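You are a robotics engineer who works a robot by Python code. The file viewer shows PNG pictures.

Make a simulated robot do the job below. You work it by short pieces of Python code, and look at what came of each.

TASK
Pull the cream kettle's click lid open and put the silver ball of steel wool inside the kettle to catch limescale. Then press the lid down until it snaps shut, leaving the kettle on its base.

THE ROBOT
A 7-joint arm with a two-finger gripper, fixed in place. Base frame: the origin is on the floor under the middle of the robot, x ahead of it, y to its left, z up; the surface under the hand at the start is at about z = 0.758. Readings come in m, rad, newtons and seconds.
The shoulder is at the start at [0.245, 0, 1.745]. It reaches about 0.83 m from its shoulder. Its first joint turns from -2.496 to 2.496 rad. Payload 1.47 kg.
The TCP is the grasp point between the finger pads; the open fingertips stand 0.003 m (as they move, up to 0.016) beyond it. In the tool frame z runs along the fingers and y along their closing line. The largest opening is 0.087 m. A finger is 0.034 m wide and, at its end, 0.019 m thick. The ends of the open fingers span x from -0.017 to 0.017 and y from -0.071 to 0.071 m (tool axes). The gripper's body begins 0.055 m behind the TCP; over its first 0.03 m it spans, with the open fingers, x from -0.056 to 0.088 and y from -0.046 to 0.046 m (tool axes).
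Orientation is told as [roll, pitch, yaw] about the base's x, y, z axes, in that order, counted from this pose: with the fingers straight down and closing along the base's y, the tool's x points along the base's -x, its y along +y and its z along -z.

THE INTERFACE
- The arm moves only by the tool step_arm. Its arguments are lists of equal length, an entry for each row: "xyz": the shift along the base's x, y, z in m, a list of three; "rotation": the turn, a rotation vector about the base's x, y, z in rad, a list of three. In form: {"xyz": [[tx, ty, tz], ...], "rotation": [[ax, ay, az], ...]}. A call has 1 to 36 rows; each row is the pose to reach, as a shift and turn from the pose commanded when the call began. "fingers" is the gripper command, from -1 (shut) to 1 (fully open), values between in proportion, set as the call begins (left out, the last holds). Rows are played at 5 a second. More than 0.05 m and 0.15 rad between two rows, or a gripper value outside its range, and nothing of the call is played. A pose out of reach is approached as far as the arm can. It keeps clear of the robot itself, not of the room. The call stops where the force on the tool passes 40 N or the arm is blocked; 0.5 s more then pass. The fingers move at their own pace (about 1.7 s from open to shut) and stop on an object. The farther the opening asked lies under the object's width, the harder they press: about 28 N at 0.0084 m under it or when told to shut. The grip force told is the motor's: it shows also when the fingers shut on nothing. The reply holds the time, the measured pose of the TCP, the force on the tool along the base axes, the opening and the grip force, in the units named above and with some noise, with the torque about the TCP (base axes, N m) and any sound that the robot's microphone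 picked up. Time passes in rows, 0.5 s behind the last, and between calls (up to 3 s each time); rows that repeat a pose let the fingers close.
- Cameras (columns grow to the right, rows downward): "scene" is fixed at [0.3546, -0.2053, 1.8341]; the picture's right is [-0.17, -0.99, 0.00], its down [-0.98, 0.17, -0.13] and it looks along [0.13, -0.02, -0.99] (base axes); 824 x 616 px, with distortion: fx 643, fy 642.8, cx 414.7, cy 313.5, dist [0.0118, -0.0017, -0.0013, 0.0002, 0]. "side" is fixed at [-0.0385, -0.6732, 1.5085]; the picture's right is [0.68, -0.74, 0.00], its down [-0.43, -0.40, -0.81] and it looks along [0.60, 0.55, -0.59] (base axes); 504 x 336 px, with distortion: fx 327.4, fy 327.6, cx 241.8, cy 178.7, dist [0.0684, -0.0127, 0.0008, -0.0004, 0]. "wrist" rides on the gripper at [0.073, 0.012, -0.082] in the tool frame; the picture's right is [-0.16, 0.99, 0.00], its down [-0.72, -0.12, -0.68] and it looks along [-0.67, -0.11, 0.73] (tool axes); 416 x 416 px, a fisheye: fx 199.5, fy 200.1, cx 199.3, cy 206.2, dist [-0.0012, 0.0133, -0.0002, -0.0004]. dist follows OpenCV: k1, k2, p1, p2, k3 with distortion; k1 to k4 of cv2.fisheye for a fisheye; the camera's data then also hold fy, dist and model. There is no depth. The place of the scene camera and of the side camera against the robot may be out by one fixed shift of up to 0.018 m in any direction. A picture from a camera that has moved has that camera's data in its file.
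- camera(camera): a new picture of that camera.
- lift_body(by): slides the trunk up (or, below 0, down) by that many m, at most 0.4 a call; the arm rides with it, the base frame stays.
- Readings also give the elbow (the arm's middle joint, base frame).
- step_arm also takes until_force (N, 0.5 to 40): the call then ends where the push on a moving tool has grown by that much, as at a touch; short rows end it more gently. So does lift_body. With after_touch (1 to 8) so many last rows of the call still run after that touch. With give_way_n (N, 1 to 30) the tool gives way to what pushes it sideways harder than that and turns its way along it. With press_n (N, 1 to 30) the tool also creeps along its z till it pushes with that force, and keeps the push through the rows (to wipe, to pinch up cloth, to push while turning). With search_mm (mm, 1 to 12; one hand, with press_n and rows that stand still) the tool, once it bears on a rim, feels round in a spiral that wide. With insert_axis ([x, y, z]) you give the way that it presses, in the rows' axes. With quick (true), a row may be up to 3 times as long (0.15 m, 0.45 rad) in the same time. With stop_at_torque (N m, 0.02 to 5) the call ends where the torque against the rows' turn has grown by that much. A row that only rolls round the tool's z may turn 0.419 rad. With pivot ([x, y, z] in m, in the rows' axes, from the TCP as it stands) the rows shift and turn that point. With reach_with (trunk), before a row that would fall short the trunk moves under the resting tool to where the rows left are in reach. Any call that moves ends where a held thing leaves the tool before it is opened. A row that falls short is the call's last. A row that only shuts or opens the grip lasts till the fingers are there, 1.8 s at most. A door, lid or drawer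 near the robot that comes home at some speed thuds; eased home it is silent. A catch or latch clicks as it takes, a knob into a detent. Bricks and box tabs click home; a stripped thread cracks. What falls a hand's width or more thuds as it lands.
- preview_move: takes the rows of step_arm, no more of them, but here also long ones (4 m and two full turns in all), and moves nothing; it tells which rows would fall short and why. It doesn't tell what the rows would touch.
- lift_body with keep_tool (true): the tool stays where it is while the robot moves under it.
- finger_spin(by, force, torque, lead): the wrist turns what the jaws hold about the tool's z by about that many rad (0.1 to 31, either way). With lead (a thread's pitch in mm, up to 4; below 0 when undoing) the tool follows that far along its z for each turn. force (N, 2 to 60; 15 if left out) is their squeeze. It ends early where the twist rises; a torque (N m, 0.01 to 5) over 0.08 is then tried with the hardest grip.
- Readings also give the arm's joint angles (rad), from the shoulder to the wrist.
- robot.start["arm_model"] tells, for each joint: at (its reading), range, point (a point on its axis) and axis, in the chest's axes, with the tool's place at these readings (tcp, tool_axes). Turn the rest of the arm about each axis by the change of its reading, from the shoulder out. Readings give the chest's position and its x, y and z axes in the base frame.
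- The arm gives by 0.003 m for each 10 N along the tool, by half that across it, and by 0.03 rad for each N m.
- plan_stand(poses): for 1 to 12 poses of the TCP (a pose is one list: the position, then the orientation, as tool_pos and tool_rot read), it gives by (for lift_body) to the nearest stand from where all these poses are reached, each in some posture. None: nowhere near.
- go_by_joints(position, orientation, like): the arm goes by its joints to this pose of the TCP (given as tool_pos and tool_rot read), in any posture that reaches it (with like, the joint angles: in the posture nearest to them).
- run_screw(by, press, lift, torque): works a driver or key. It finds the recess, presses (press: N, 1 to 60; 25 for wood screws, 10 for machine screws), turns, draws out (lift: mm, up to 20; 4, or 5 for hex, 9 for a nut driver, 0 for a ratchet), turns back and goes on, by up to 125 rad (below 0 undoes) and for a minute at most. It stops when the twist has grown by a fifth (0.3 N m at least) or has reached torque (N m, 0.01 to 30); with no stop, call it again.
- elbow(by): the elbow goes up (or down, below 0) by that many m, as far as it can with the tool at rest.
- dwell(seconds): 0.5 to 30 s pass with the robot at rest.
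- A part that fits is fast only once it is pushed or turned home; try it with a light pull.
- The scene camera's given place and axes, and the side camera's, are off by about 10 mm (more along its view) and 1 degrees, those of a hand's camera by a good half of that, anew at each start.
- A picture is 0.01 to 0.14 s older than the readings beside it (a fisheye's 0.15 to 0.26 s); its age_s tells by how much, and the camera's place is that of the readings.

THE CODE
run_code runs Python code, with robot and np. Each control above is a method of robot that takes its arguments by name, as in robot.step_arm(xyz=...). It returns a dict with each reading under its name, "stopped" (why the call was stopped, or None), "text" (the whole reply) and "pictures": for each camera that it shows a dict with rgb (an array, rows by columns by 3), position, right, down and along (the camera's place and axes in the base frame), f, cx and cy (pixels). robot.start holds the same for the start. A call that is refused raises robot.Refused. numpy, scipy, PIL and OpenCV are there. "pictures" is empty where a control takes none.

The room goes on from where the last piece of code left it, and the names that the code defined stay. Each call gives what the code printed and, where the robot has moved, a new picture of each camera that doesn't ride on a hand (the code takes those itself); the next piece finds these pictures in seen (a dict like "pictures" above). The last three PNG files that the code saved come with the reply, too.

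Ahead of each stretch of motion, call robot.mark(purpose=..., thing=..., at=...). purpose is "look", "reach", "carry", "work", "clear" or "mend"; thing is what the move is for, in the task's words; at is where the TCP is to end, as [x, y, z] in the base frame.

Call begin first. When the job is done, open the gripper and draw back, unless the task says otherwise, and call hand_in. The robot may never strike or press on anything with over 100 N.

Request:
begin()

```text
The code runs in /workdir/runs/start0.
t: 0.0
tool_pos: [0.4225, -0.0635, 1.2009]
tool_rot: [-0.001, -0.001, 0.0]
ft_force: [0.1, 0.3, -0.3]
ft_torque: [-0.02, -0.02, -0.02]
gripper_width: 0.0867
finger_force: 0.0
joint angles: [0.482, -0.093, 0.335, 0.637, 0.742, -0.686, 0.141]
elbow: [0.2665, -0.0842, 1.3843]
trunk travel left (down, up): [-1.035, 0.205]
chest position: [-0.0002, 0.0003, 1.6596]
chest axes: [[1.0, -0.0002, 0.0], [0.0002, 1.0, 0.0], [0.0, 0.0, 1.0]]
at 0 s; pictures: scene, side
```

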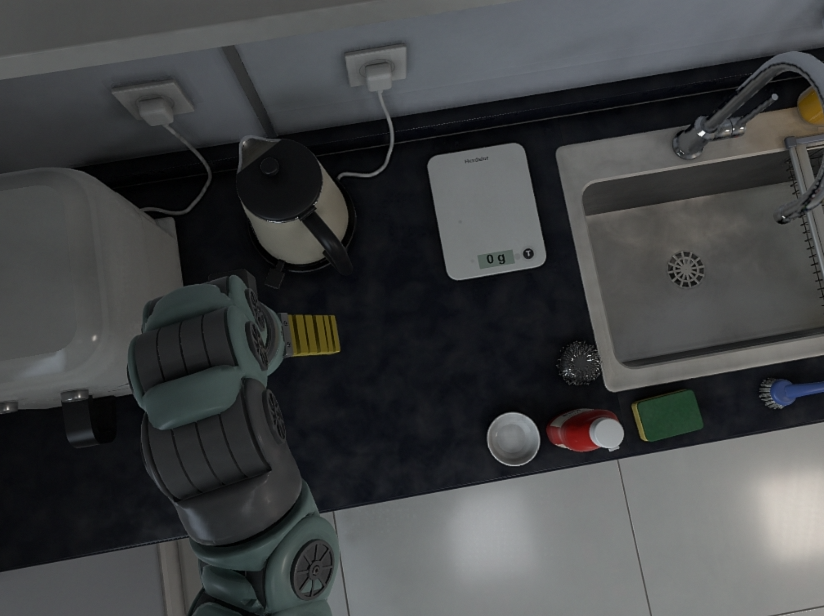

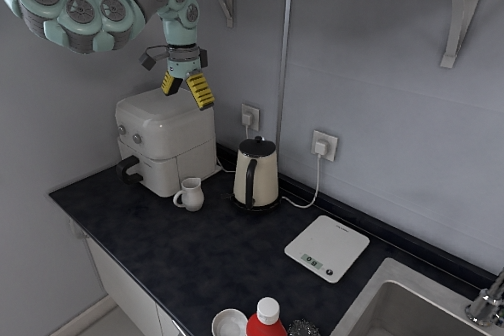

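```python
from PIL import Image
import cv2
print(robot.start.keys())
print(robot.start['arm_model'])
S={}
for c in ['scene','side','wrist']:
    r=robot.camera(camera=c)
    p=r['pictures'][c]; S[c]=p
    print(c,{k:v for k,v in p.items() if k!='rgb'})
def crop(p,x0,y0,x1,y1,s,name,gamma=0.6):
    a=p['rgb'][y0:y1,x0:x1].astype(np.float32)/255
    a=(a**gamma*255).astype(np.uint8)
    a=cv2.resize(a,None,fx=s,fy=s,interpolation=cv2.INTER_CUBIC)
    Image.fromarray(a).save(name)
crop(S['scene'],200,110,400,310,5,'a.png')
crop(S['side'],200,120,320,230,8,'b.png')
crop(S['wrist'],0,0,416,416,2,'c.png',0.8)
```

```text
dict_keys(['stopped', 'text', 't', 'tool_pos', 'tool_rot', 'ft_force', 'ft_torque', 'gripper_width', 'finger_force', 'joint angles', 'elbow', 'trunk travel left (down, up)', 'chest position', 'chest axes', 'pictures', 'arm_model'])
{'at': [0.48189, -0.09338, 0.33458, 0.63705, 0.74142, -0.68661, 0.14085], 'range': [[-2.46091, 2.46091], [-0.41888, 0.64577], [-0.62832, 0.62832], [-0.29671, 0.64577], [-2.86234, 2.86234], [-0.68068, 0.68068], [-3.00197, 3.00197]], 'point': [[0.245, 0.0, 0.085], [0.2334, 0.0061, -0.0929], [0.2039, 0.0041, -0.1807], [0.2639, -0.0853, -0.2755], [0.305, -0.0795, -0.2534], [0.4222, -0.063, -0.2762], [0.4222, -0.063, -0.3362]], 'axis': [[0.0, 0.0, -1.0], [-1.3903, -2.6584, 0.0], [-1.7033, 0.8908, 0.5526], [-0.8465, -3.0979, 2.3846], [0.8738, 0.1233, 0.4703], [0.4185, -2.9707, 0.0009], [0.0006, -0.0002, -1.0]], 'slides': [False, False, False, False, False, False, False], 'tcp': [0.4223, -0.063, -0.4586], 'tool_axes': [[-1.0, 0.0009, -0.0006], [0.0009, 1.0, -0.0002], [0.0006, -0.0002, -1.0]]}
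scene {'position': array([ 0.3546, -0.2053,  1.8341]), 'right': array([-0.1705, -0.9854,  0.    ]), 'down': array([-0.9769,  0.1691, -0.131 ]), 'along': array([ 0.1291, -0.0223, -0.9914]), 'f': 643.0, 'cx': 414.7, 'cy': 313.5, 'fy': 642.8, 'dist': array([ 0.0118, -0.0017, -0.0013,  0.0002,  0.    ]), 'model': 'radial', 'age_s': 0.043}
side {'position': array([-0.0385, -0.6732,  1.5085]), 'right': array([ 0.6771, -0.7359,  0.    ]), 'down': array([-0.4311, -0.3966, -0.8104]), 'along': array([ 0.5964,  0.5487, -0.5858]), 'f': 327.4, 'cx': 241.8, 'cy': 178.7, 'fy': 327.6, 'dist': array([ 0.0684, -0.0127,  0.0008, -0.0004,  0.    ]), 'model': 'radial', 'age_s': 0.025}
wrist {'position': array([ 0.3506, -0.0505,  1.2821]), 'right': array([ 1.603e-01,  9.871e-01, -3.000e-04]), 'down': array([ 0.7231, -0.1173,  0.6808]), 'along': array([ 0.6719, -0.1094, -0.7325]), 'f': 199.5, 'cx': 199.3, 'cy': 206.2, 'fy': 200.1, 'dist': array([-0.0012,  0.0133, -0.0002, -0.0004]), 'model': 'fisheye', 'age_s': 0.171}
at 0 s; pictures: a.png, b.png, c.png
```

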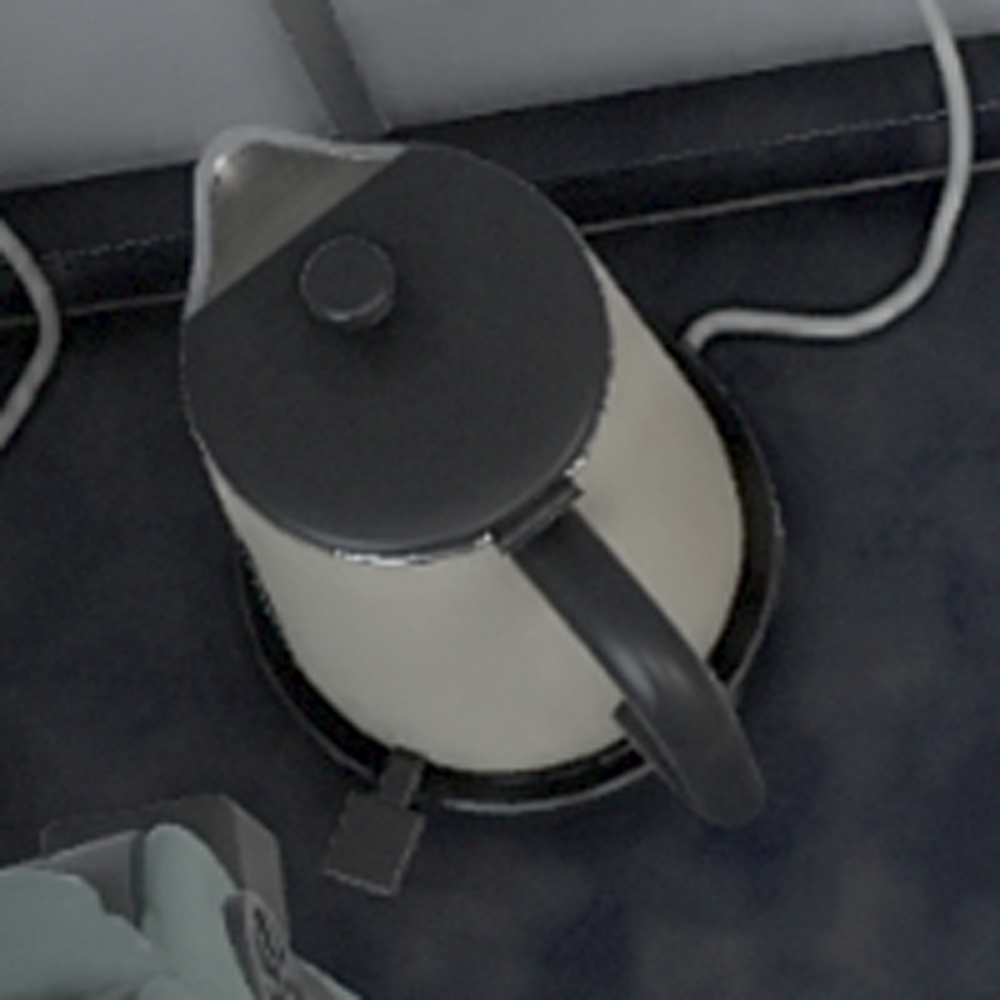

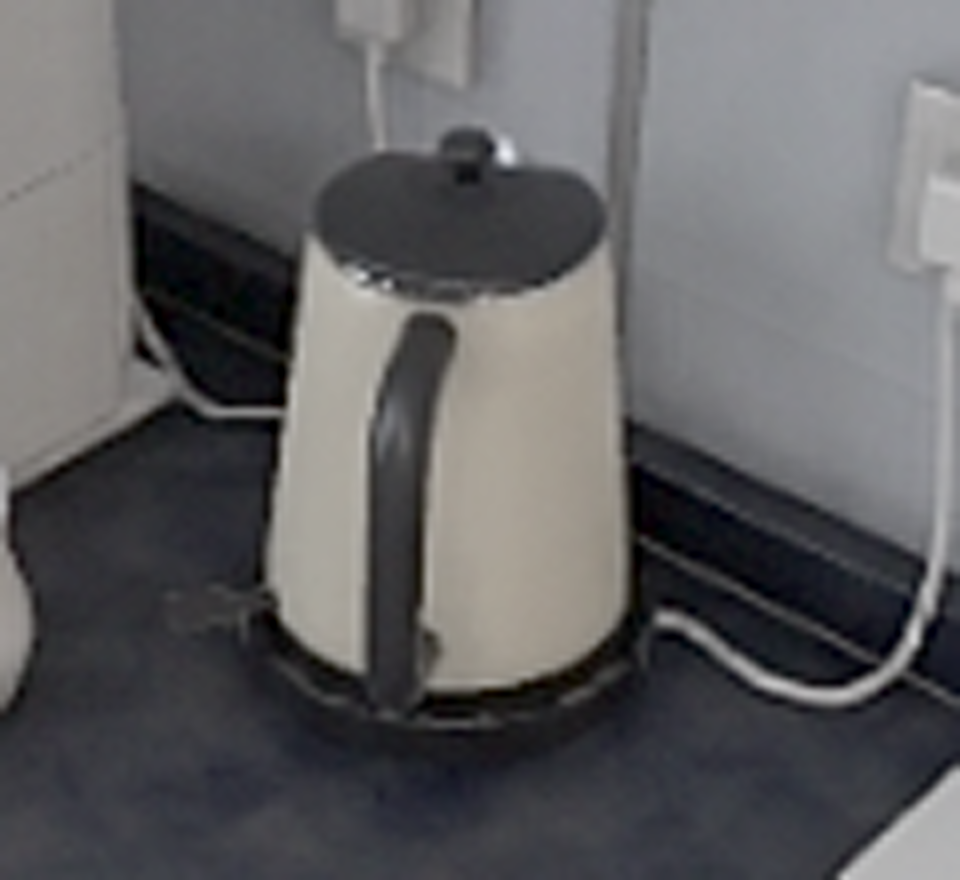

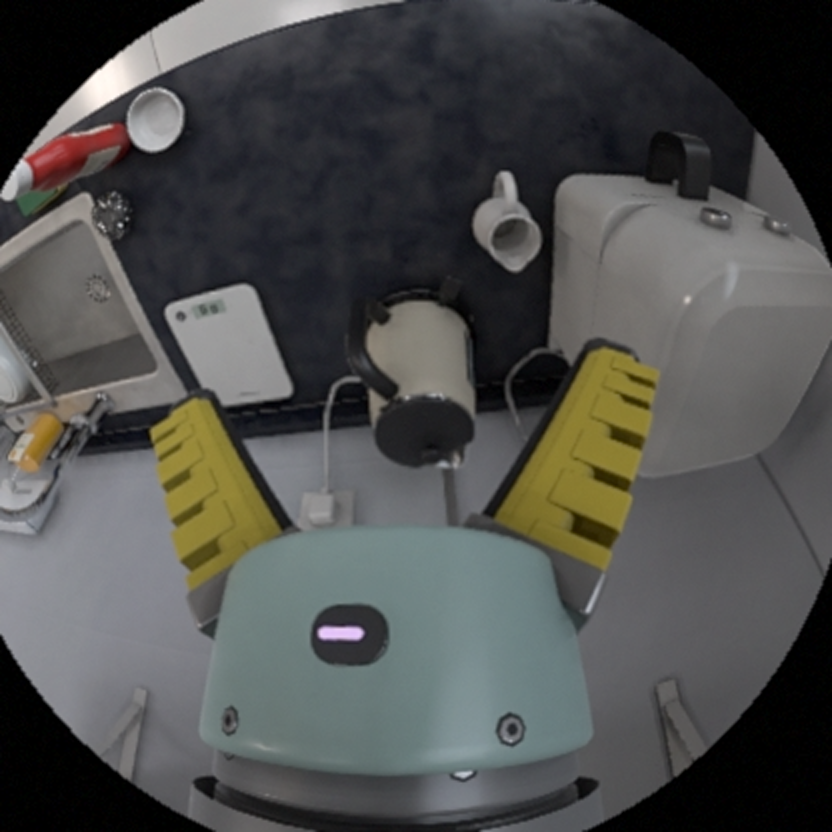

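```python
from scipy.spatial.transform import Rotation as Rot
def ray(p,u,v):
    K=np.array([[p['f'],0,p['cx']],[0,p['fy'],p['cy']],[0,0,1]])
    pt=np.array([[[u,v]]],float)
    if p['model']=='fisheye':
        x,y=(u-p['cx'])/p['f'],(v-p['cy'])/p['fy']
        td=np.hypot(x,y); k=p['dist']; t=td
        for i in range(30):
            t=td/(1+k[0]*t**2+k[1]*t**4+k[2]*t**6+k[3]*t**8)
        d=np.array([np.sin(t)*x/max(td,1e-9),np.sin(t)*y/max(td,1e-9),np.cos(t)])
    else:
        n=cv2.undistortPoints(pt,K,p['dist'])[0,0]; d=np.array([n[0],n[1],1])
    R=np.stack([p['right'],p['down'],p['along']],1)
    d=R@d
    return np.array(p['position']),d/np.linalg.norm(d)
def proj(p,X):
    X=np.atleast_2d(X)
    R=np.stack([p['right'],p['down'],p['along']],1)
    c=(X-p['position'])@R
    if p['model']=='fisheye':
        r=np.hypot(c[:,0],c[:,1]); t=np.arctan2(r,c[:,2]); k=p['dist']
        td=t*(1+k[0]*t**2+k[1]*t**4+k[2]*t**6+k[3]*t**8)
        return np.stack([p['f']*td*c[:,0]/r+p['cx'],p['fy']*td*c[:,1]/r+p['cy']],1)
    K=np.array([[p['f'],0,p['cx']],[0,p['fy'],p['cy']],[0,0,1]])
    return cv2.projectPoints(c,np.zeros(3),np.zeros(3),K,p['dist'])[0][:,0]
def onz(p,u,v,z):
    o,d=ray(p,u,v); return o+d*(z-o[2])/d[2]
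def tri(obs):
    A=np.zeros((3,3));b=np.zeros(3);rs=[]
    for p,u,v in obs:
        o,d=ray(p,u,v);M=np.eye(3)-np.outer(d,d);A+=M;b+=M@o;rs.append((o,M))
    X=np.linalg.solve(A,b)
    return X.round(4),[round(float(np.linalg.norm(M@(X-o))),4) for o,M in rs]
sc,sd,w=S['scene'],S['side'],S['wrist']
def cs(x,y,x0,y0,s): return (x0+(x+.5)/s-.5,y0+(y+.5)/s-.5)
k_sc=cs(347,279,200,110,5); k_sd=cs(467,143,200,120,8)
print('knob',tri([(sc,*k_sc),(sd,*k_sd)]))
print('knob3',tri([(sc,*k_sc),(sd,*k_sd),(w,*cs(433,452,0,0,2))]))
h_sc=cs(537,515,200,110,5); h_sd=cs(428,295,200,120,8)
print('hinge',tri([(sc,*h_sc),(sd,*h_sd)]))
print('wool',tri([(sc,579,363),(w,*cs(112,215,0,0,2))]),tri([(sc,579,363),(sd,304,332)]))
print('bowl',tri([(sc,513,439),(w,*cs(155,120,0,0,2))]),tri([(sc,513,439),(sd,231,324)]))
print('scale btn',tri([(sc,528,254),(w,*cs(181,316,0,0,2))]),tri([(sc,528,254),(sd,330,272)]))
crop(S['scene'],470,300,690,490,5,'a.png')
crop(S['wrist'],155,125,275,255,8,'c.png',0.7)
crop(S['side'],190,260,350,336,6,'b.png')
```

```text
knob (array([ 0.7023, -0.0629,  0.9839]), [0.001, 0.001])
knob3 (array([ 0.7001, -0.0646,  0.9819]), [0.0033, 0.0034, 0.006])
hinge (array([ 0.6358, -0.1007,  0.9567]), [0.0005, 0.0005])
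wool (array([ 0.3654, -0.4846,  0.7619]), [0.0003, 0.0003]) (array([ 0.3692, -0.4902,  0.756 ]), [0.0053, 0.0053])
bowl (array([ 0.2651, -0.3516,  0.7728]), [0.0021, 0.0021]) (array([ 0.2647, -0.3548,  0.7633]), [0.0033, 0.0033])
scale btn (array([ 0.5597, -0.4356,  0.7689]), [0.0009, 0.0009]) (array([ 0.5686, -0.4445,  0.7482]), [0.006, 0.006])
at 0 s; pictures: a.png, c.png, b.png
```

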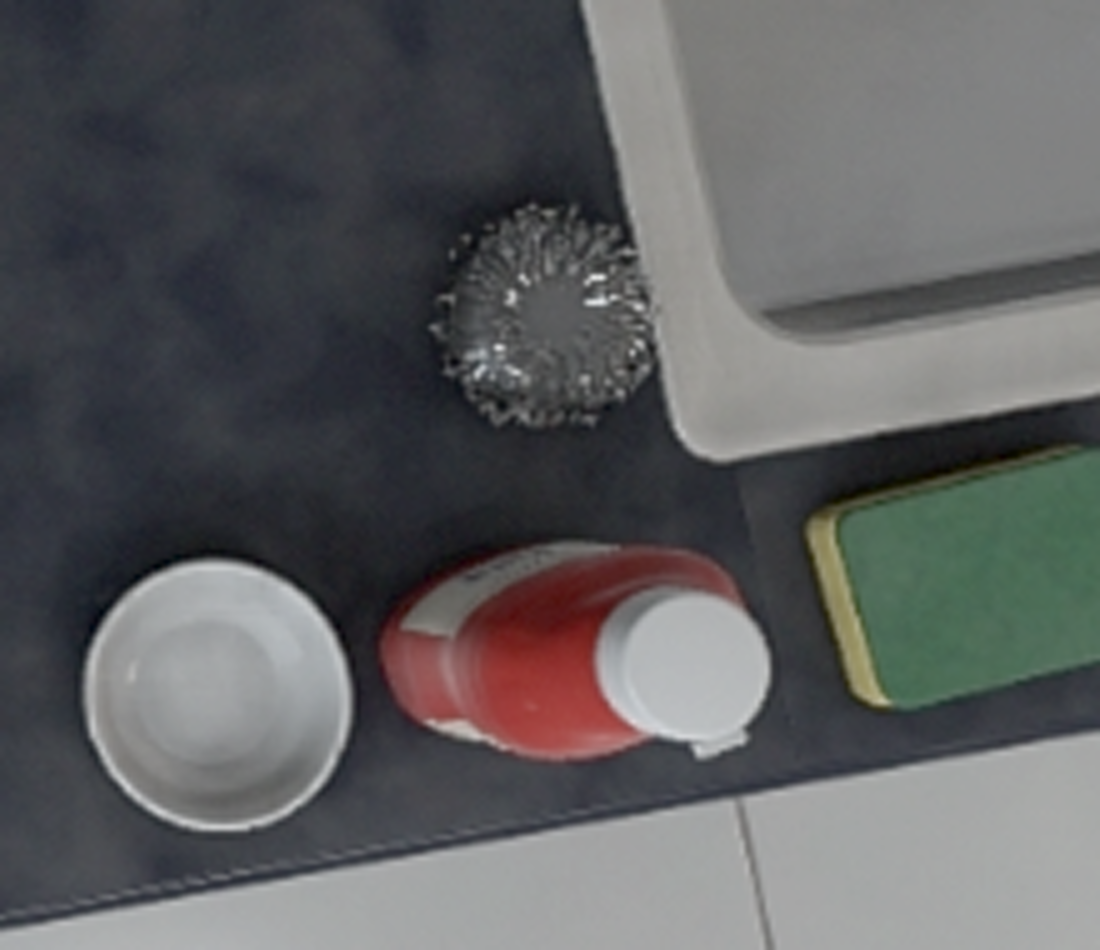

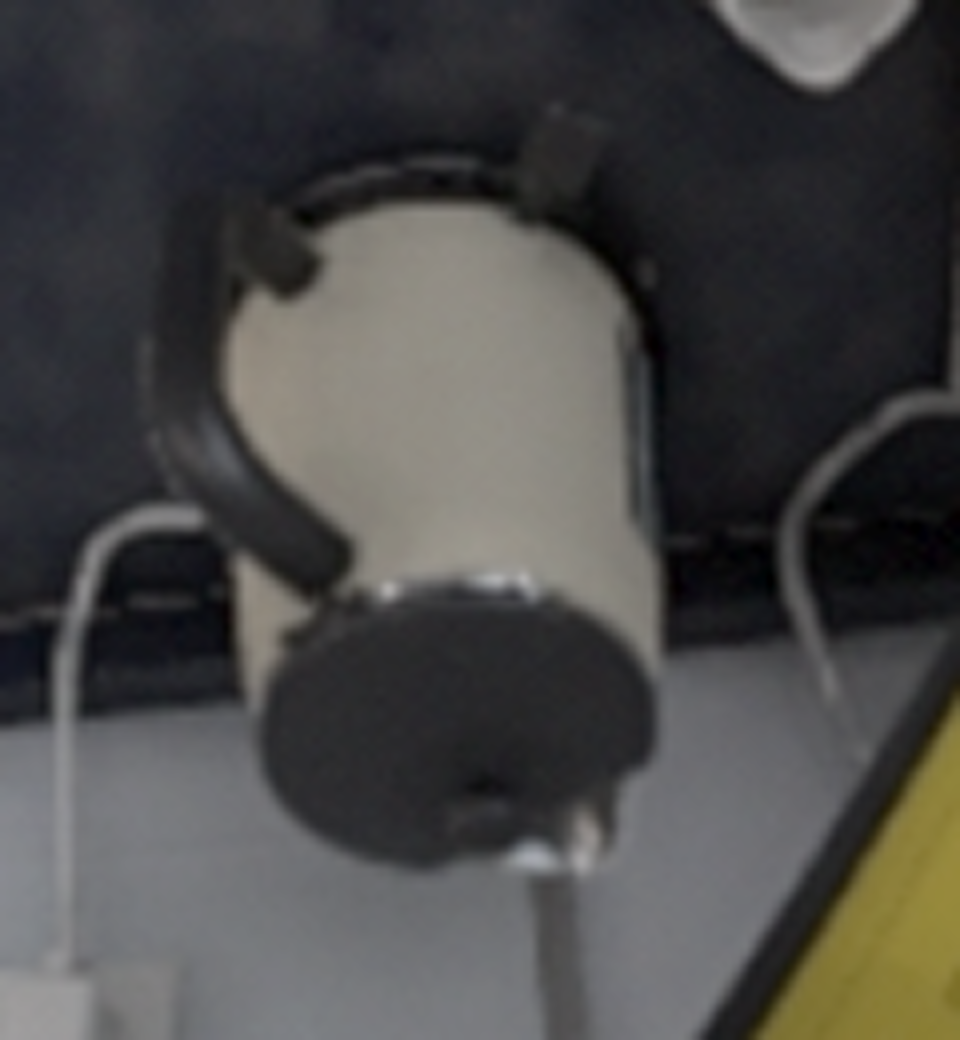

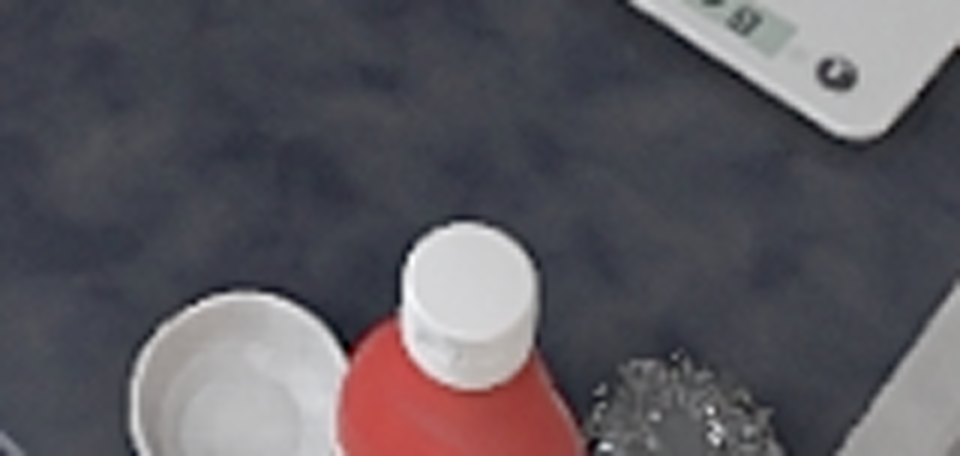

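```python
print('socket R corner TL',tri([(sc,345,53),(sd,313,130)]),'TR',tri([(sc,407,44),(sd,338,137)]))
print('socket L TL',tri([(sc,111,90),(sd,242,103)]),'TR',tri([(sc,175,79),(sd,260,109)]))
print('bottle cap',tri([(sc,*cs(697,664,470,300,5)),(sd,*cs(470,282,190,260,6))]))
for u,v in [(0,79),(400,24),(480,8)]:
    print('shelf edge',[onz(sc,u,v,z).round(3) for z in (1.4,1.5,1.6)])
print('bracket',tri([(sd,447,66),(w,*cs(140,692,0,0,2))]),tri([(sd,229,26),(w,*cs(667,683,0,0,2))]))
# lid outline
pts=[(185,330),(186,390),(215,465),(280,528),(380,553),(470,537),(560,475),(605,390),(605,310),(570,230),(500,165),(420,145)]
P=np.array([onz(sc,*cs(x,y,200,110,5),0.958) for x,y in pts])
def circ(P):
    A=np.c_[2*P[:,:2],np.ones(len(P))]; s=np.linalg.lstsq(A,(P[:,:2]**2).sum(1),rcond=None)[0]
    return s[:2],np.sqrt(s[2]+s[0]**2+s[1]**2)
print(circ(P))
a=onz(sc,*cs(187,320,200,110,5),0.958); b=onz(sc,*cs(408,148,200,110,5),0.958); print(a,b,np.degrees(np.arctan2(*(a-b)[[1,0]])))
print('spout',onz(sc,*cs(225,140,200,110,5),0.958))
print('knob dia',np.linalg.norm(onz(sc,*cs(300,283,200,110,5),0.98)-onz(sc,*cs(396,283,200,110,5),0.98)))
print('handle',tri([(sc,*cs(735,820,200,110,5)),(sd,*cs(395,690,200,120,8))]))
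R0=np.diag([-1.,1,-1])
def Rtool(rpy): return Rot.from_euler('xyz',rpy).as_matrix()@R0
def rpy_of(R): return Rot.from_matrix(R@R0.T).as_euler('xyz')
yaw=np.radians(30); d=np.array([np.cos(yaw),np.sin(yaw),0]); ax=np.array([np.sin(yaw),-np.cos(yaw),0])
H=np.array([0.636,-0.101,0.957]); Kp=np.array([0.702,-0.063,0.98])
for y0 in (yaw,yaw-np.pi):
  for t0 in (0,-20):
    poses=[]
    for a in (0,30,60,90,100):
        Q=Rot.from_rotvec(ax*np.radians(a)); Q0=Rot.from_rotvec(ax*np.radians(t0))
        poses.append(list(H+Q.apply(Kp-H))+list(rpy_of((Q*Q0).as_matrix()@Rtool([0,0,y0]))))
    print(y0,t0,robot.plan_stand(poses=poses)['text'])
```

```text
socket R corner TL (array([ 0.8319, -0.1907,  1.0065]), [0.0008, 0.0008]) TR (array([ 0.8292, -0.2783,  1.0128]), [0.0023, 0.0023])
socket L TL (array([0.8323, 0.128 , 1.0088]), [0.0008, 0.0008]) TR (array([0.8332, 0.0401, 1.0103]), [0.0015, 0.0015])
bottle cap (array([ 0.2651, -0.4596,  0.9422]), [0.0014, 0.0014])
shelf edge [array([0.627, 0.047, 1.4  ]), array([ 0.564, -0.011,  1.5  ]), array([ 0.501, -0.069,  1.6  ])]
shelf edge [array([ 0.62 , -0.241,  1.4  ]), array([ 0.559, -0.232,  1.5  ]), array([ 0.498, -0.224,  1.6  ])]
shelf edge [array([ 0.623, -0.3  ,  1.4  ]), array([ 0.561, -0.278,  1.5  ]), array([ 0.499, -0.256,  1.6  ])]
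bracket (array([ 0.8349, -0.4971,  1.2676]), [0.0026, 0.0026]) (array([0.8279, 0.1804, 1.265 ]), [0.0042, 0.0042])
(array([ 0.68996745, -0.06845012]), np.float64(0.06007059907952904))
[ 0.70777686 -0.01166678  0.958     ] [ 0.74744705 -0.08050364  0.958     ] 119.95454046534626
spout [ 0.75856114 -0.02957741  0.958     ]
knob dia 0.026454597082875467
handle (array([ 0.5749, -0.134 ,  0.8082]), [0.0049, 0.0049])
solution.py:74: UserWarning: Gimbal lock detected. Setting third angle to zero since it is not possible to uniquely determine all angles.
0.5235987755982988 0 by: -0.4
0.5235987755982988 -20 by: None
-2.6179938779914944 0 by: -0.4
-2.6179938779914944 -20 by: None
at 0 s; pictures: scene, side
```

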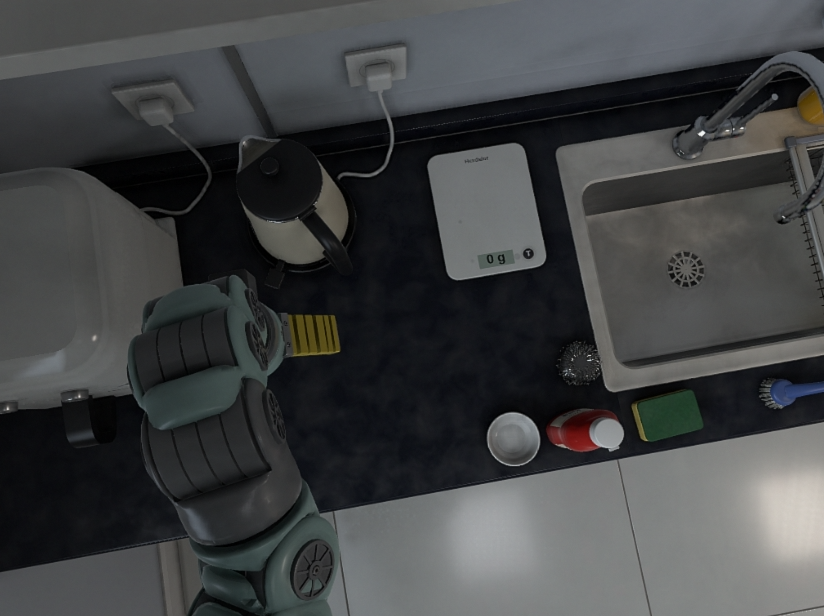

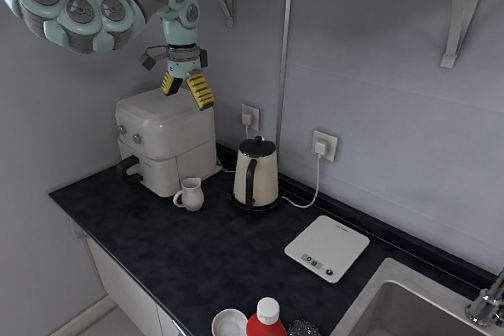

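```python
from scipy.optimize import least_squares
AM=robot.start['arm_model']; q0=np.array(AM['at']); rng=np.array(AM['range']); PT=np.array(AM['point']); AX=np.array(AM['axis'])
T0=np.array(AM['tcp']); TR0=np.array(AM['tool_axes']).T
def fk(q,cz):
    R=np.eye(3); t=np.zeros(3); pts=[]
    for i in range(7):
        pts.append(R@PT[i]+t)
        Ri=Rot.from_rotvec(AX[i]*(q[i]-q0[i])).as_matrix()
        t=t+R@(PT[i]-Ri@PT[i]); R=R@Ri
    c=np.array([0,0,cz])
    return R@T0+t+c,R@TR0,np.array(pts)+c
SCL=np.linalg.norm(AX,axis=1)
def ik(P,R,cz,qi):
    def f(q):
        p,r,_=fk(q,cz)
        return np.r_[(p-P)*10,Rot.from_matrix(r@R.T).as_rotvec()*2,(q-qi)*SCL*0.01]
    s=least_squares(f,np.clip(qi,rng[:,0]+1e-4,rng[:,1]-1e-4),bounds=(rng[:,0],rng[:,1]))
    p,r,pts=fk(s.x,cz)
    return s.x,np.linalg.norm(p-P),Rot.from_matrix(r@R.T).magnitude(),pts
np.set_printoptions(precision=3,suppress=True,linewidth=160)
Y=yaw-np.pi
def arcpose(a,t0=0):
    Q=Rot.from_rotvec(ax*np.radians(a)); Q0=Rot.from_rotvec(ax*np.radians(t0))
    return H+Q.apply(Kp-H),(Q*Q0).as_matrix()@Rtool([0,0,Y])
for dz in (-0.3,-0.35,-0.4,-0.45,-0.5):
    cz=1.6596+dz; print('dz',dz)
    q=np.array([0.2,0.3,0.1,0.2,0.1,-0.6,2.4])
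    for nm,(P,R) in [('pre',(Kp+[-0.03,0,0.07],Rtool([0,0,Y])))]+[(a,arcpose(a)) for a in (0,30,60,90,105)]+[('wool',(np.array([0.365,-0.485,0.78]),Rtool([0,0,Y]))),('drop',(np.array([0.69,-0.068,0.97]),Rtool([0,0,Y]))),('dropup',(np.array([0.69,-0.068,1.05]),Rtool([0,0,Y])))]:
        q,e,er,pts=ik(P,R,cz,q); print(' ',nm,q,round(e,4),round(er,3),'elbow',pts[3])
crop(S['side'],110,0,250,130,7,'b.png')
```

```text
dz -0.3
  pre [ 0.007  0.295  0.101  0.269  0.128 -0.595  2.505] 0.0421 0.185 elbow [ 0.439 -0.033  1.248]
  0 [-0.003  0.24   0.098  0.269  0.136 -0.511  2.524] 0.0689 0.272 elbow [ 0.434 -0.031  1.214]
  30 [ 0.23   0.244  0.121  0.254  0.566 -0.448  2.271] 0.0221 0.081 elbow [ 0.421 -0.077  1.217]
  60 [ 0.608  0.182  0.108  0.221  1.246 -0.415  1.61 ] 0.0001 0.0 elbow [ 0.371 -0.128  1.18 ]
  90 [ 0.448  0.097  0.305  0.073  2.251 -0.564  0.825] 0.0114 0.05 elbow [ 0.348 -0.119  1.148]
  105 [ 0.435  0.054  0.289  0.054  2.472 -0.629  0.715] 0.0287 0.131 elbow [ 0.336 -0.109  1.127]
  wool [ 1.161  0.115  0.095  0.27   0.133 -0.342  1.383] 0.1733 0.406 elbow [ 0.279 -0.155  1.144]
  drop [ 0.012  0.232  0.098  0.269  0.138 -0.509  2.51 ] 0.064 0.252 elbow [ 0.432 -0.034  1.209]
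  dropup [ 0.011  0.295  0.101  0.269  0.126 -0.58   2.5  ] 0.0529 0.229 elbow [ 0.439 -0.034  1.248]
dz -0.35
  pre [ 0.003  0.336  0.102  0.269  0.116 -0.636  2.5  ] 0.0408 0.184 elbow [ 0.44  -0.033  1.224]
  0 [-0.003  0.279  0.1    0.269  0.128 -0.554  2.518] 0.0613 0.258 elbow [ 0.439 -0.031  1.188]
  30 [ 0.227  0.288  0.129  0.253  0.564 -0.494  2.308] 0.0155 0.062 elbow [ 0.425 -0.079  1.195]
  60 [ 0.98   0.25  -0.226  0.17   0.709 -0.391  1.714] 0.0 0.0 elbow [ 0.366 -0.143  1.176]
  90 [ 0.901  0.14   0.048  0.147  1.702 -0.509  1.013] 0.0001 0.0 elbow [ 0.329 -0.144  1.106]
  105 [ 0.486  0.089  0.289  0.06   2.404 -0.642  0.801] 0.011 0.05 elbow [ 0.342 -0.12   1.093]
  wool [ 1.171  0.142  0.095  0.27   0.136 -0.373  1.367] 0.1467 0.395 elbow [ 0.281 -0.164  1.108]
  drop [ 0.012  0.271  0.1    0.269  0.132 -0.554  2.504] 0.0557 0.235 elbow [ 0.437 -0.034  1.183]
  dropup [ 0.008  0.335  0.102  0.269  0.114 -0.619  2.495] 0.0512 0.229 elbow [ 0.44  -0.034  1.223]
dz -0.4
  pre [-0.002  0.377  0.103  0.269  0.101 -0.672  2.495] 0.043 0.196 elbow [ 0.438 -0.032  1.199]
  0 [-0.005  0.318  0.101  0.269  0.118 -0.594  2.512] 0.0579 0.254 elbow [ 0.441 -0.031  1.162]
  30 [ 0.219  0.332  0.137  0.252  0.559 -0.536  2.349] 0.0133 0.057 elbow [ 0.426 -0.079  1.172]
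  60 [ 1.035  0.322 -0.263  0.127  0.719 -0.385  1.79 ] 0.0 0.0 elbow [ 0.363 -0.148  1.17 ]
  90 [ 1.332  0.148 -0.294  0.173  1.072 -0.466  1.256] 0.0 0.0 elbow [ 0.313 -0.15   1.072]
  105 [ 0.957  0.133  0.033  0.126  1.866 -0.573  0.917] 0.0001 0.0 elbow [ 0.322 -0.145  1.052]
  wool [ 1.178  0.173  0.096  0.269  0.136 -0.408  1.354] 0.1243 0.381 elbow [ 0.283 -0.173  1.075]
  drop [ 0.011  0.311  0.101  0.269  0.122 -0.596  2.498] 0.0517 0.227 elbow [ 0.44  -0.034  1.158]
  dropup [ 0.003  0.374  0.102  0.269  0.1   -0.654  2.49 ] 0.0531 0.241 elbow [ 0.438 -0.033  1.197]
dz -0.45
  pre [-0.016  0.428  0.102  0.247  0.07  -0.681  2.484] 0.0472 0.232 elbow [ 0.431 -0.029  1.18 ]
  0 [-0.009  0.357  0.102  0.269  0.105 -0.631  2.507] 0.0582 0.262 elbow [ 0.44  -0.03   1.137]
  30 [ 0.208  0.376  0.144  0.251  0.552 -0.573  2.39 ] 0.0151 0.067 elbow [ 0.424 -0.078  1.149]
  60 [ 1.04   0.383 -0.261  0.114  0.761 -0.404  1.896] 0.0 0.0 elbow [ 0.36  -0.145  1.157]
  90 [ 1.464  0.204 -0.396  0.123  0.997 -0.432  1.322] 0.0 0.0 elbow [ 0.306 -0.163  1.061]
  105 [ 1.373  0.13  -0.282  0.162  1.306 -0.512  1.14 ] 0.0 0.0 elbow [ 0.304 -0.148  1.012]
  wool [ 1.184  0.206  0.097  0.269  0.134 -0.446  1.343] 0.1066 0.365 elbow [ 0.285 -0.181  1.044]
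  drop [ 0.007  0.35   0.102  0.269  0.109 -0.634  2.493] 0.0516 0.232 elbow [ 0.44  -0.033  1.133]
  dropup [-0.006  0.414  0.103  0.266  0.08  -0.681  2.484] 0.0581 0.268 elbow [ 0.433 -0.031  1.172]
dz -0.5
  pre [-0.031  0.478  0.099  0.223  0.035 -0.681  2.476] 0.0546 0.287 elbow [ 0.42  -0.026  1.159]
  0 [-0.016  0.395  0.103  0.27   0.089 -0.662  2.502] 0.062 0.282 elbow [ 0.436 -0.029  1.11 ]
  30 [ 0.195  0.417  0.151  0.251  0.544 -0.604  2.43 ] 0.0204 0.092 elbow [ 0.419 -0.075  1.125]
  60 [ 0.684  0.289  0.055  0.397  1.081 -0.588  2.495] 0.0 0.0 elbow [ 0.381 -0.142  1.044]
  90 [ 0.996  0.145 -0.06   0.427  1.423 -0.515  2.14 ] 0.0 0.0 elbow [ 0.331 -0.142  0.959]
  105 [ 1.09   0.093 -0.126  0.366  1.586 -0.514  1.743] 0.0 0.0 elbow [ 0.317 -0.128  0.934]
  wool [ 1.186  0.241  0.099  0.269  0.13  -0.486  1.335] 0.0936 0.352 elbow [ 0.287 -0.187  1.015]
  drop [ 0.     0.389  0.103  0.269  0.093 -0.667  2.488] 0.0549 0.25 elbow [ 0.436 -0.032  1.107]
  dropup [-0.02   0.463  0.101  0.243  0.047 -0.681  2.474] 0.0645 0.321 elbow [ 0.423 -0.028  1.151]
at 0 s; pictures: b.png
```

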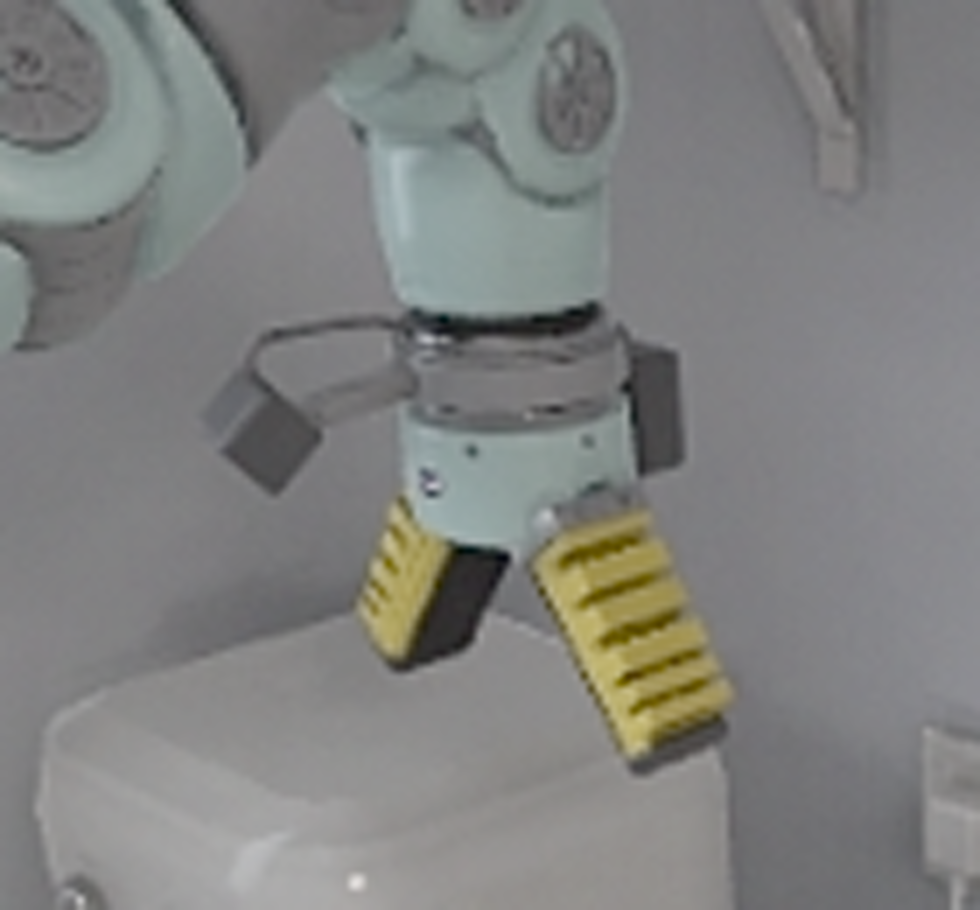

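```python
import warnings; warnings.filterwarnings('ignore')
def pose(P,R): return [float(x) for x in P]+[float(x) for x in rpy_of(R)]
def ps(L): 
    r=robot.plan_stand(poses=[pose(*x) for x in L]); return r['text']
for t0 in (0,5,10,15,20,30):
    print('knob lean',t0,ps([arcpose(0,t0)]))
for a in (30,60,80,90,100,110):
    print('arc',a,ps([arcpose(a)]))
WO=np.array([0.365,-0.485,0.78])
for yy in (-180,-150,-120,-90,150):
    print('wool',yy,ps([(WO,Rtool([0,0,np.radians(yy)]))]))
for z in (0.95,0.98,1.02,1.06,1.10):
    print('drop',z,ps([(np.array([0.69,-0.068,z]),Rtool([0,0,Y]))]))
print('all',ps([arcpose(a) for a in (0,30,60,85)]+[(WO,Rtool([0,0,Y])),(np.array([0.69,-0.068,0.97]),Rtool([0,0,Y])),(np.array([0.69,-0.068,1.04]),Rtool([0,0,Y]))]))
```

```text
knob lean 0 by: -0.4
knob lean 5 by: -0.4
knob lean 10 by: -0.3
knob lean 15 by: -0.3
knob lean 20 by: -0.3
knob lean 30 by: -0.3
arc 30 by: -0.3
arc 60 by: -0.3
arc 80 by: -0.3
arc 90 by: -0.3
arc 100 by: -0.4
arc 110 by: -0.4
wool -180 by: -0.7
wool -150 by: -0.7
wool -120 by: -0.7
wool -90 by: -0.7
wool 150 by: -0.7
drop 0.95 by: -0.4
drop 0.98 by: -0.4
drop 1.02 by: -0.3
drop 1.06 by: -0.3
drop 1.1 by: -0.2
all by: None
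at 0 s; pictures: scene, side
```

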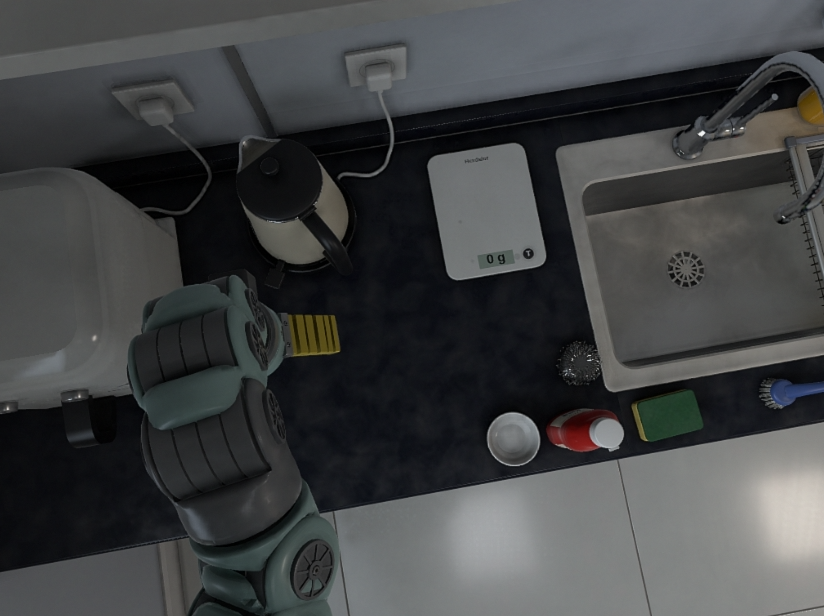

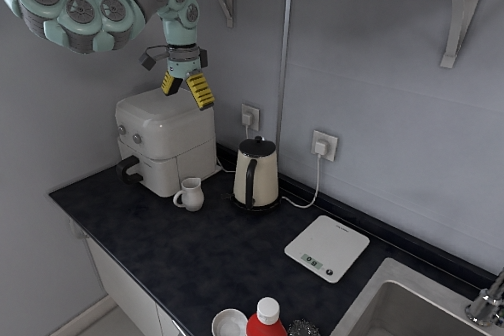

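```python
cur={'P':np.array(robot.start['tool_pos']),'R':Rtool(robot.start['tool_rot'])}
def rows(L,P0=None,R0_=None):
    P0=cur['P'] if P0 is None else P0; R0_=cur['R'] if R0_ is None else R0_
    return dict(xyz=[[float(x) for x in (P-P0)] for P,R in L],rotation=[[float(x) for x in Rot.from_matrix(R@R0_.T).as_rotvec()] for P,R in L])
for dz in (0.33,0.38,0.42,0.46):
  for t0 in (0,8):
    up=np.array([0,0,dz])
    L=[(np.array([0.5,-0.07,1.28]),Rtool([0,0,Y/2])),(np.array([0.6,-0.07,1.05])+up,Rtool([0,0,Y]))]
    P,R=arcpose(0,t0); L.append((P+up+[0,0,0.05],R))
    for a in (0,15,30,45,60,75,90,100):
        P,R=arcpose(a,t0); L.append((P+up,R))
    print(dz,t0,robot.preview_move(**rows(L))['text'])
```

```text
0.33 0 would fall short: row 2, 3 (row 2: joint 3, 6 at its end (1 is at the shoulder); short by 0.085 m and 0.785 rad; another posture of the arm reaches the last pose; with reach_with the robot looks for a place from which the rows are in reach)
0.33 8 would fall short: row 2, 3 (row 2: joint 3, 6 at its end (1 is at the shoulder); short by 0.085 m and 0.785 rad; another posture of the arm reaches the last pose; with reach_with the robot looks for a place from which the rows are in reach)
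0.38 0 would fall short: row 2, 3, 4, 5 (row 2: joint 3, 6 at its end (1 is at the shoulder); short by 0.129 m and 0.925 rad; another posture of the arm reaches the last pose; with reach_with the robot looks for a place from which the rows are in reach)
0.38 8 would fall short: row 2, 3 (row 2: joint 3, 6 at its end (1 is at the shoulder); short by 0.129 m and 0.925 rad; another posture of the arm reaches the last pose; with reach_with the robot looks for a place from which the rows are in reach)
0.42 0 would fall short: row 2, 3, 4, 5 (row 2: joint 3, 6 at its end (1 is at the shoulder); short by 0.167 m and 1.012 rad; another posture of the arm reaches the last pose; with reach_with the robot looks for a place from which the rows are in reach)
0.42 8 would fall short: row 2, 3, 4, 5 (row 2: joint 3, 6 at its end (1 is at the shoulder); short by 0.167 m and 1.012 rad; another posture of the arm reaches the last pose; with reach_with the robot looks for a place from which the rows are in reach)
0.46 0 would fall short: row 2, 3, 4, 5, 6 (row 2: joint 3, 6 at its end (1 is at the shoulder); short by 0.203 m and 1.047 rad; another posture of the arm reaches the last pose; with reach_with the robot looks for a place from which the rows are in reach)
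0.46 8 would fall short: row 2, 3, 4, 5 (row 2: joint 3, 6 at its end (1 is at the shoulder); short by 0.203 m and 1.047 rad; another posture of the arm reaches the last pose; with reach_with the robot looks for a place from which the rows are in reach)
at 0 s; pictures: scene, side
```

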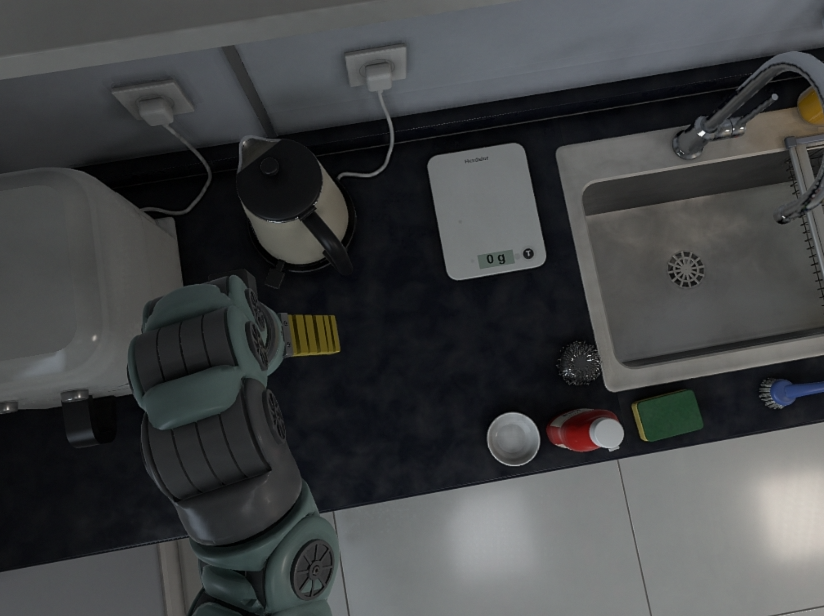

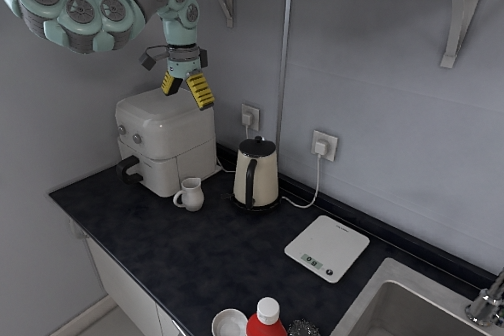

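```python
import re
def short(L):
    t=robot.preview_move(**rows(L))['text']
    if 'would fall short' not in t: return 'ok'
    return t
for z in (1.42,1.38,1.34,1.30,1.26,1.22,1.18,1.14):
    out=[]
    for x in (0.5,0.56,0.62,0.66,0.70,0.73):
        t=short([(np.array([x,-0.065,z]),Rtool([0,0,Y]))])
        m=re.search(r'short by ([\d.]+) m and ([\d.]+)',t)
        out.append('ok        ' if t=='ok' else (m.group(1)+'/'+m.group(2) if m else t))
    print(z,out)
```

```text
1.42 ['0.207/2.321', '0.103/1.012', '0.132/1.152', '0.149/1.204', '0.165/1.222', '0.176/1.222']
1.38 ['0.159/2.147', '0.069/0.785', '0.091/0.873', '0.101/0.873', '0.111/0.873', 'ok        ']
1.34 ['0.088/1.449', '0.03/0.384', '0.038/0.401', 'ok        ', 'ok        ', 'ok        ']
1.3 ['0.008/0.175', 'ok        ', 'ok        ', 'ok        ', 'ok        ', 'ok        ']
1.26 ['0.003/0.052', 'ok        ', 'ok        ', 'ok        ', 'ok        ', '0.005/0.035']
1.22 ['ok        ', 'ok        ', 'ok        ', 'ok        ', 'ok        ', '0.02/0.157']
1.18 ['ok        ', 'ok        ', 'ok        ', 'ok        ', '0.008/0.07', '0.037/0.279']
1.14 ['ok        ', 'ok        ', 'ok        ', 'ok        ', '0.03/0.262', '0.056/0.454']
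at 0 s; pictures: scene, side
```

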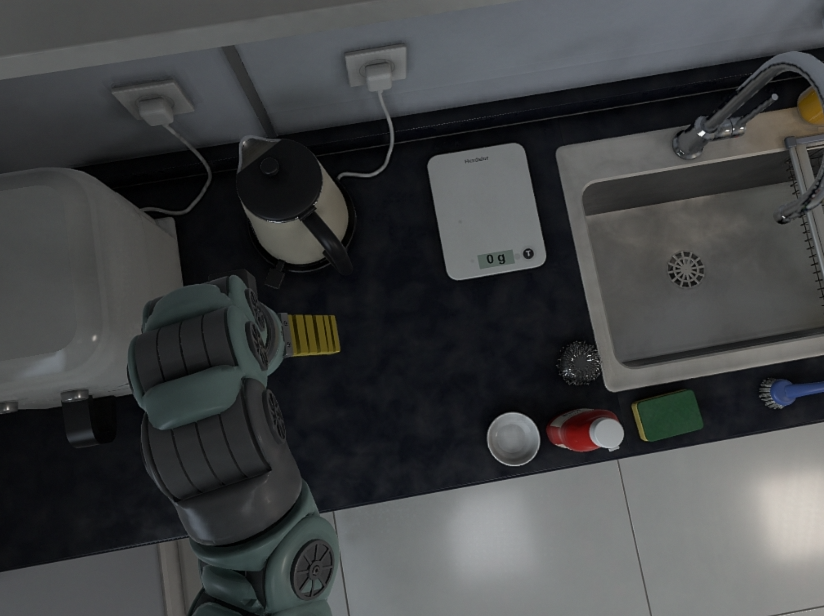

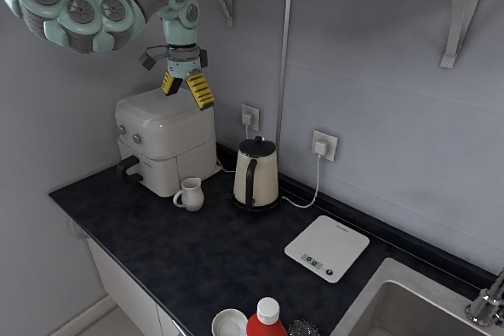

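```python
for dz in (0.26,0.28,0.30,0.32):
  for t0 in (0,8):
    up=np.array([0,0,dz])
    P,R=arcpose(0,t0)
    L=[(np.array([0.58,-0.065,1.29]),Rtool([0,0,Y/2])),(P+up+[-0.01,0,0.05],R)]
    for a in (0,15,30,45,60,75,90,100,110):
        P,R=arcpose(a,t0); L.append((P+up,R))
    print(dz,t0,short(L)[:150])
```

```text
0.26 0 ok
0.26 8 would fall short: row 11 (row 11: the arm can't take that pose from this posture; short by 0.011 m and 0.157 rad; the last pose is in reach with the t
0.28 0 ok
0.28 8 would fall short: row 11 (row 11: joint 6 at its end (1 is at the shoulder); short by 0.005 m and 0.035 rad; the last pose is in reach with the trunk 
0.3 0 ok
0.3 8 ok
0.32 0 ok
0.32 8 ok
at 0 s; pictures: scene, side
```

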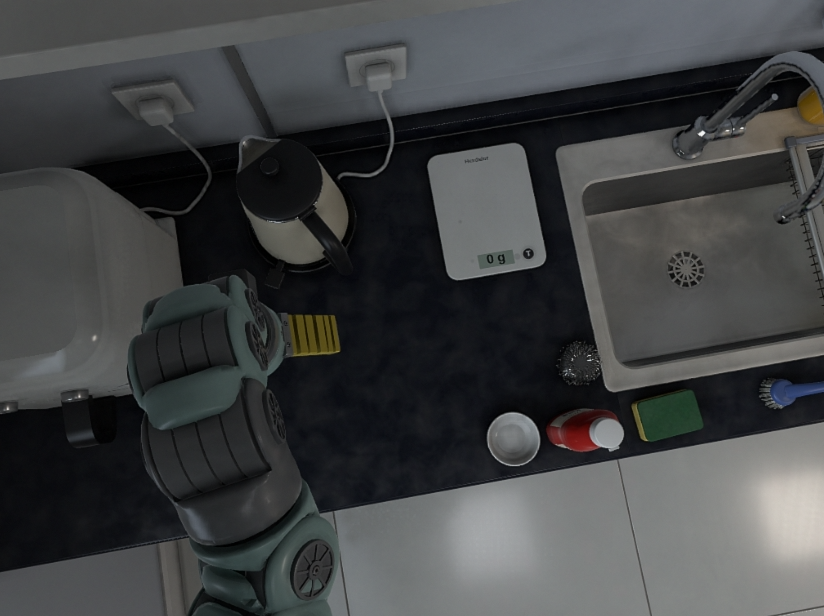

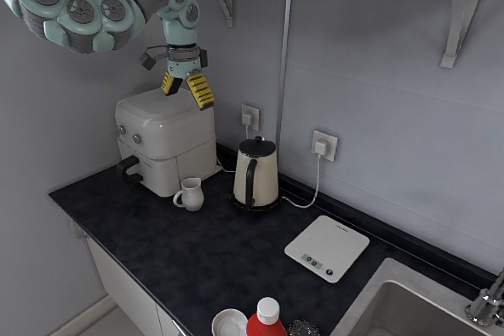

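```python
from scipy.spatial.transform import Slerp
from scipy.interpolate import PchipInterpolator
last={}
def upd(r,show=True):
    cur['P']=np.array(r['tool_pos']); cur['R']=Rtool(r['tool_rot']); last['r']=r
    if show: print(r['text'])
    return r
def path(W,v=0.035,wv=0.12,nmin=3):
    # smooth rows through waypoints W=[(P,R),...] from the present pose
    Ps=np.array([cur['P']]+[w[0] for w in W]); Rs=Rot.from_matrix(np.array([cur['R']]+[w[1] for w in W]))
    seg=[max(np.linalg.norm(Ps[i+1]-Ps[i])/v,(Rs[i+1]*Rs[i].inv()).magnitude()/wv,1e-3) for i in range(len(W))]
    s=np.r_[0,np.cumsum(seg)]; f=PchipInterpolator(s,Ps) if len(W)>1 else (lambda t:Ps[0]+np.outer(t/s[-1],Ps[1]-Ps[0]))
    sl=Slerp(s,Rs); n=max(nmin,int(np.ceil(s[-1]))+2)
    while True:
        wt=np.ones(n); wt[0]=wt[-1]=0.4
        if n>4: wt[1]=wt[-2]=0.8
        t=np.minimum(np.cumsum(wt)/wt.sum()*s[-1],s[-1])
        Pn=f(t); Rn=sl(t)
        dp=np.linalg.norm(np.diff(np.vstack([Ps[0],Pn]),axis=0),axis=1).max()
        if dp<0.049: break
        n+=1
    return [(Pn[i],Rn[i].as_matrix()) for i in range(n)]
def go(W,v=0.035,wv=0.12,check=True,**kw):
    L=path(W,v,wv)
    if check:
        t=short(L)
        if t!='ok': raise RuntimeError(t)
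    return upd(robot.step_arm(**rows(L),**kw))
WP=[S['wrist']]
def wrist(name='w.png',s=2.4,g=0.7):
    p=robot.camera(camera='wrist')['pictures']['wrist']; WP.append(p); crop(p,0,0,416,416,s,name,g); return p
robot.mark(purpose='reach',thing="kettle's lid knob",at=[0.702,-0.063,0.985])
upd(robot.lift_body(by=-0.16))
w1=wrist('w1.png',2)
go([(np.array([0.68,-0.075,1.045]),Rtool([0,0,Y]))],wv=0.135,fingers=0.2)
w2=wrist('w2.png',2)
```

```text
t: 3.1
tool_pos: [0.4217, -0.0626, 1.0406]
tool_rot: [-0.001, -0.001, 0.0]
ft_force: [0.6, 0.1, 0.0]
ft_torque: [0.01, -0.01, -0.01]
gripper_width: 0.0867
finger_force: 0.1
joint angles: [0.476, -0.094, 0.335, 0.635, 0.737, -0.682, 0.14]
elbow: [0.2644, -0.0851, 1.2239]
trunk travel left (down, up): [-0.875, 0.365]
chest position: [-0.0004, -0.0002, 1.5015]
chest axes: [[1.0, 0.0, 0.0], [0.0, 1.0, 0.0], [0.0, 0.0, 1.0]]
t: 7.9
tool_pos: [0.6815, -0.0748, 1.0451]
tool_rot: [-0.002, 0.002, -2.621]
ft_force: [0.1, 0.1, -0.3]
ft_torque: [0.02, -0.01, 0.03]
gripper_width: 0.0533
finger_force: 4.2
joint angles: [-0.375, 0.367, 0.34, 0.031, 0.302, -0.443, 2.297]
elbow: [0.5383, -0.0271, 1.3209]
joints allow a turn about the tool's z of: [0.698, -5.411]
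trunk travel left (down, up): [-0.875, 0.365]
chest position: [0.0005, 0.0002, 1.5006]
chest axes: [[1.0, 0.0, 0.0], [0.0, 1.0, 0.0], [0.0, 0.0, 1.0]]
at 8 s; pictures: scene, side, w1.png, w2.png
```

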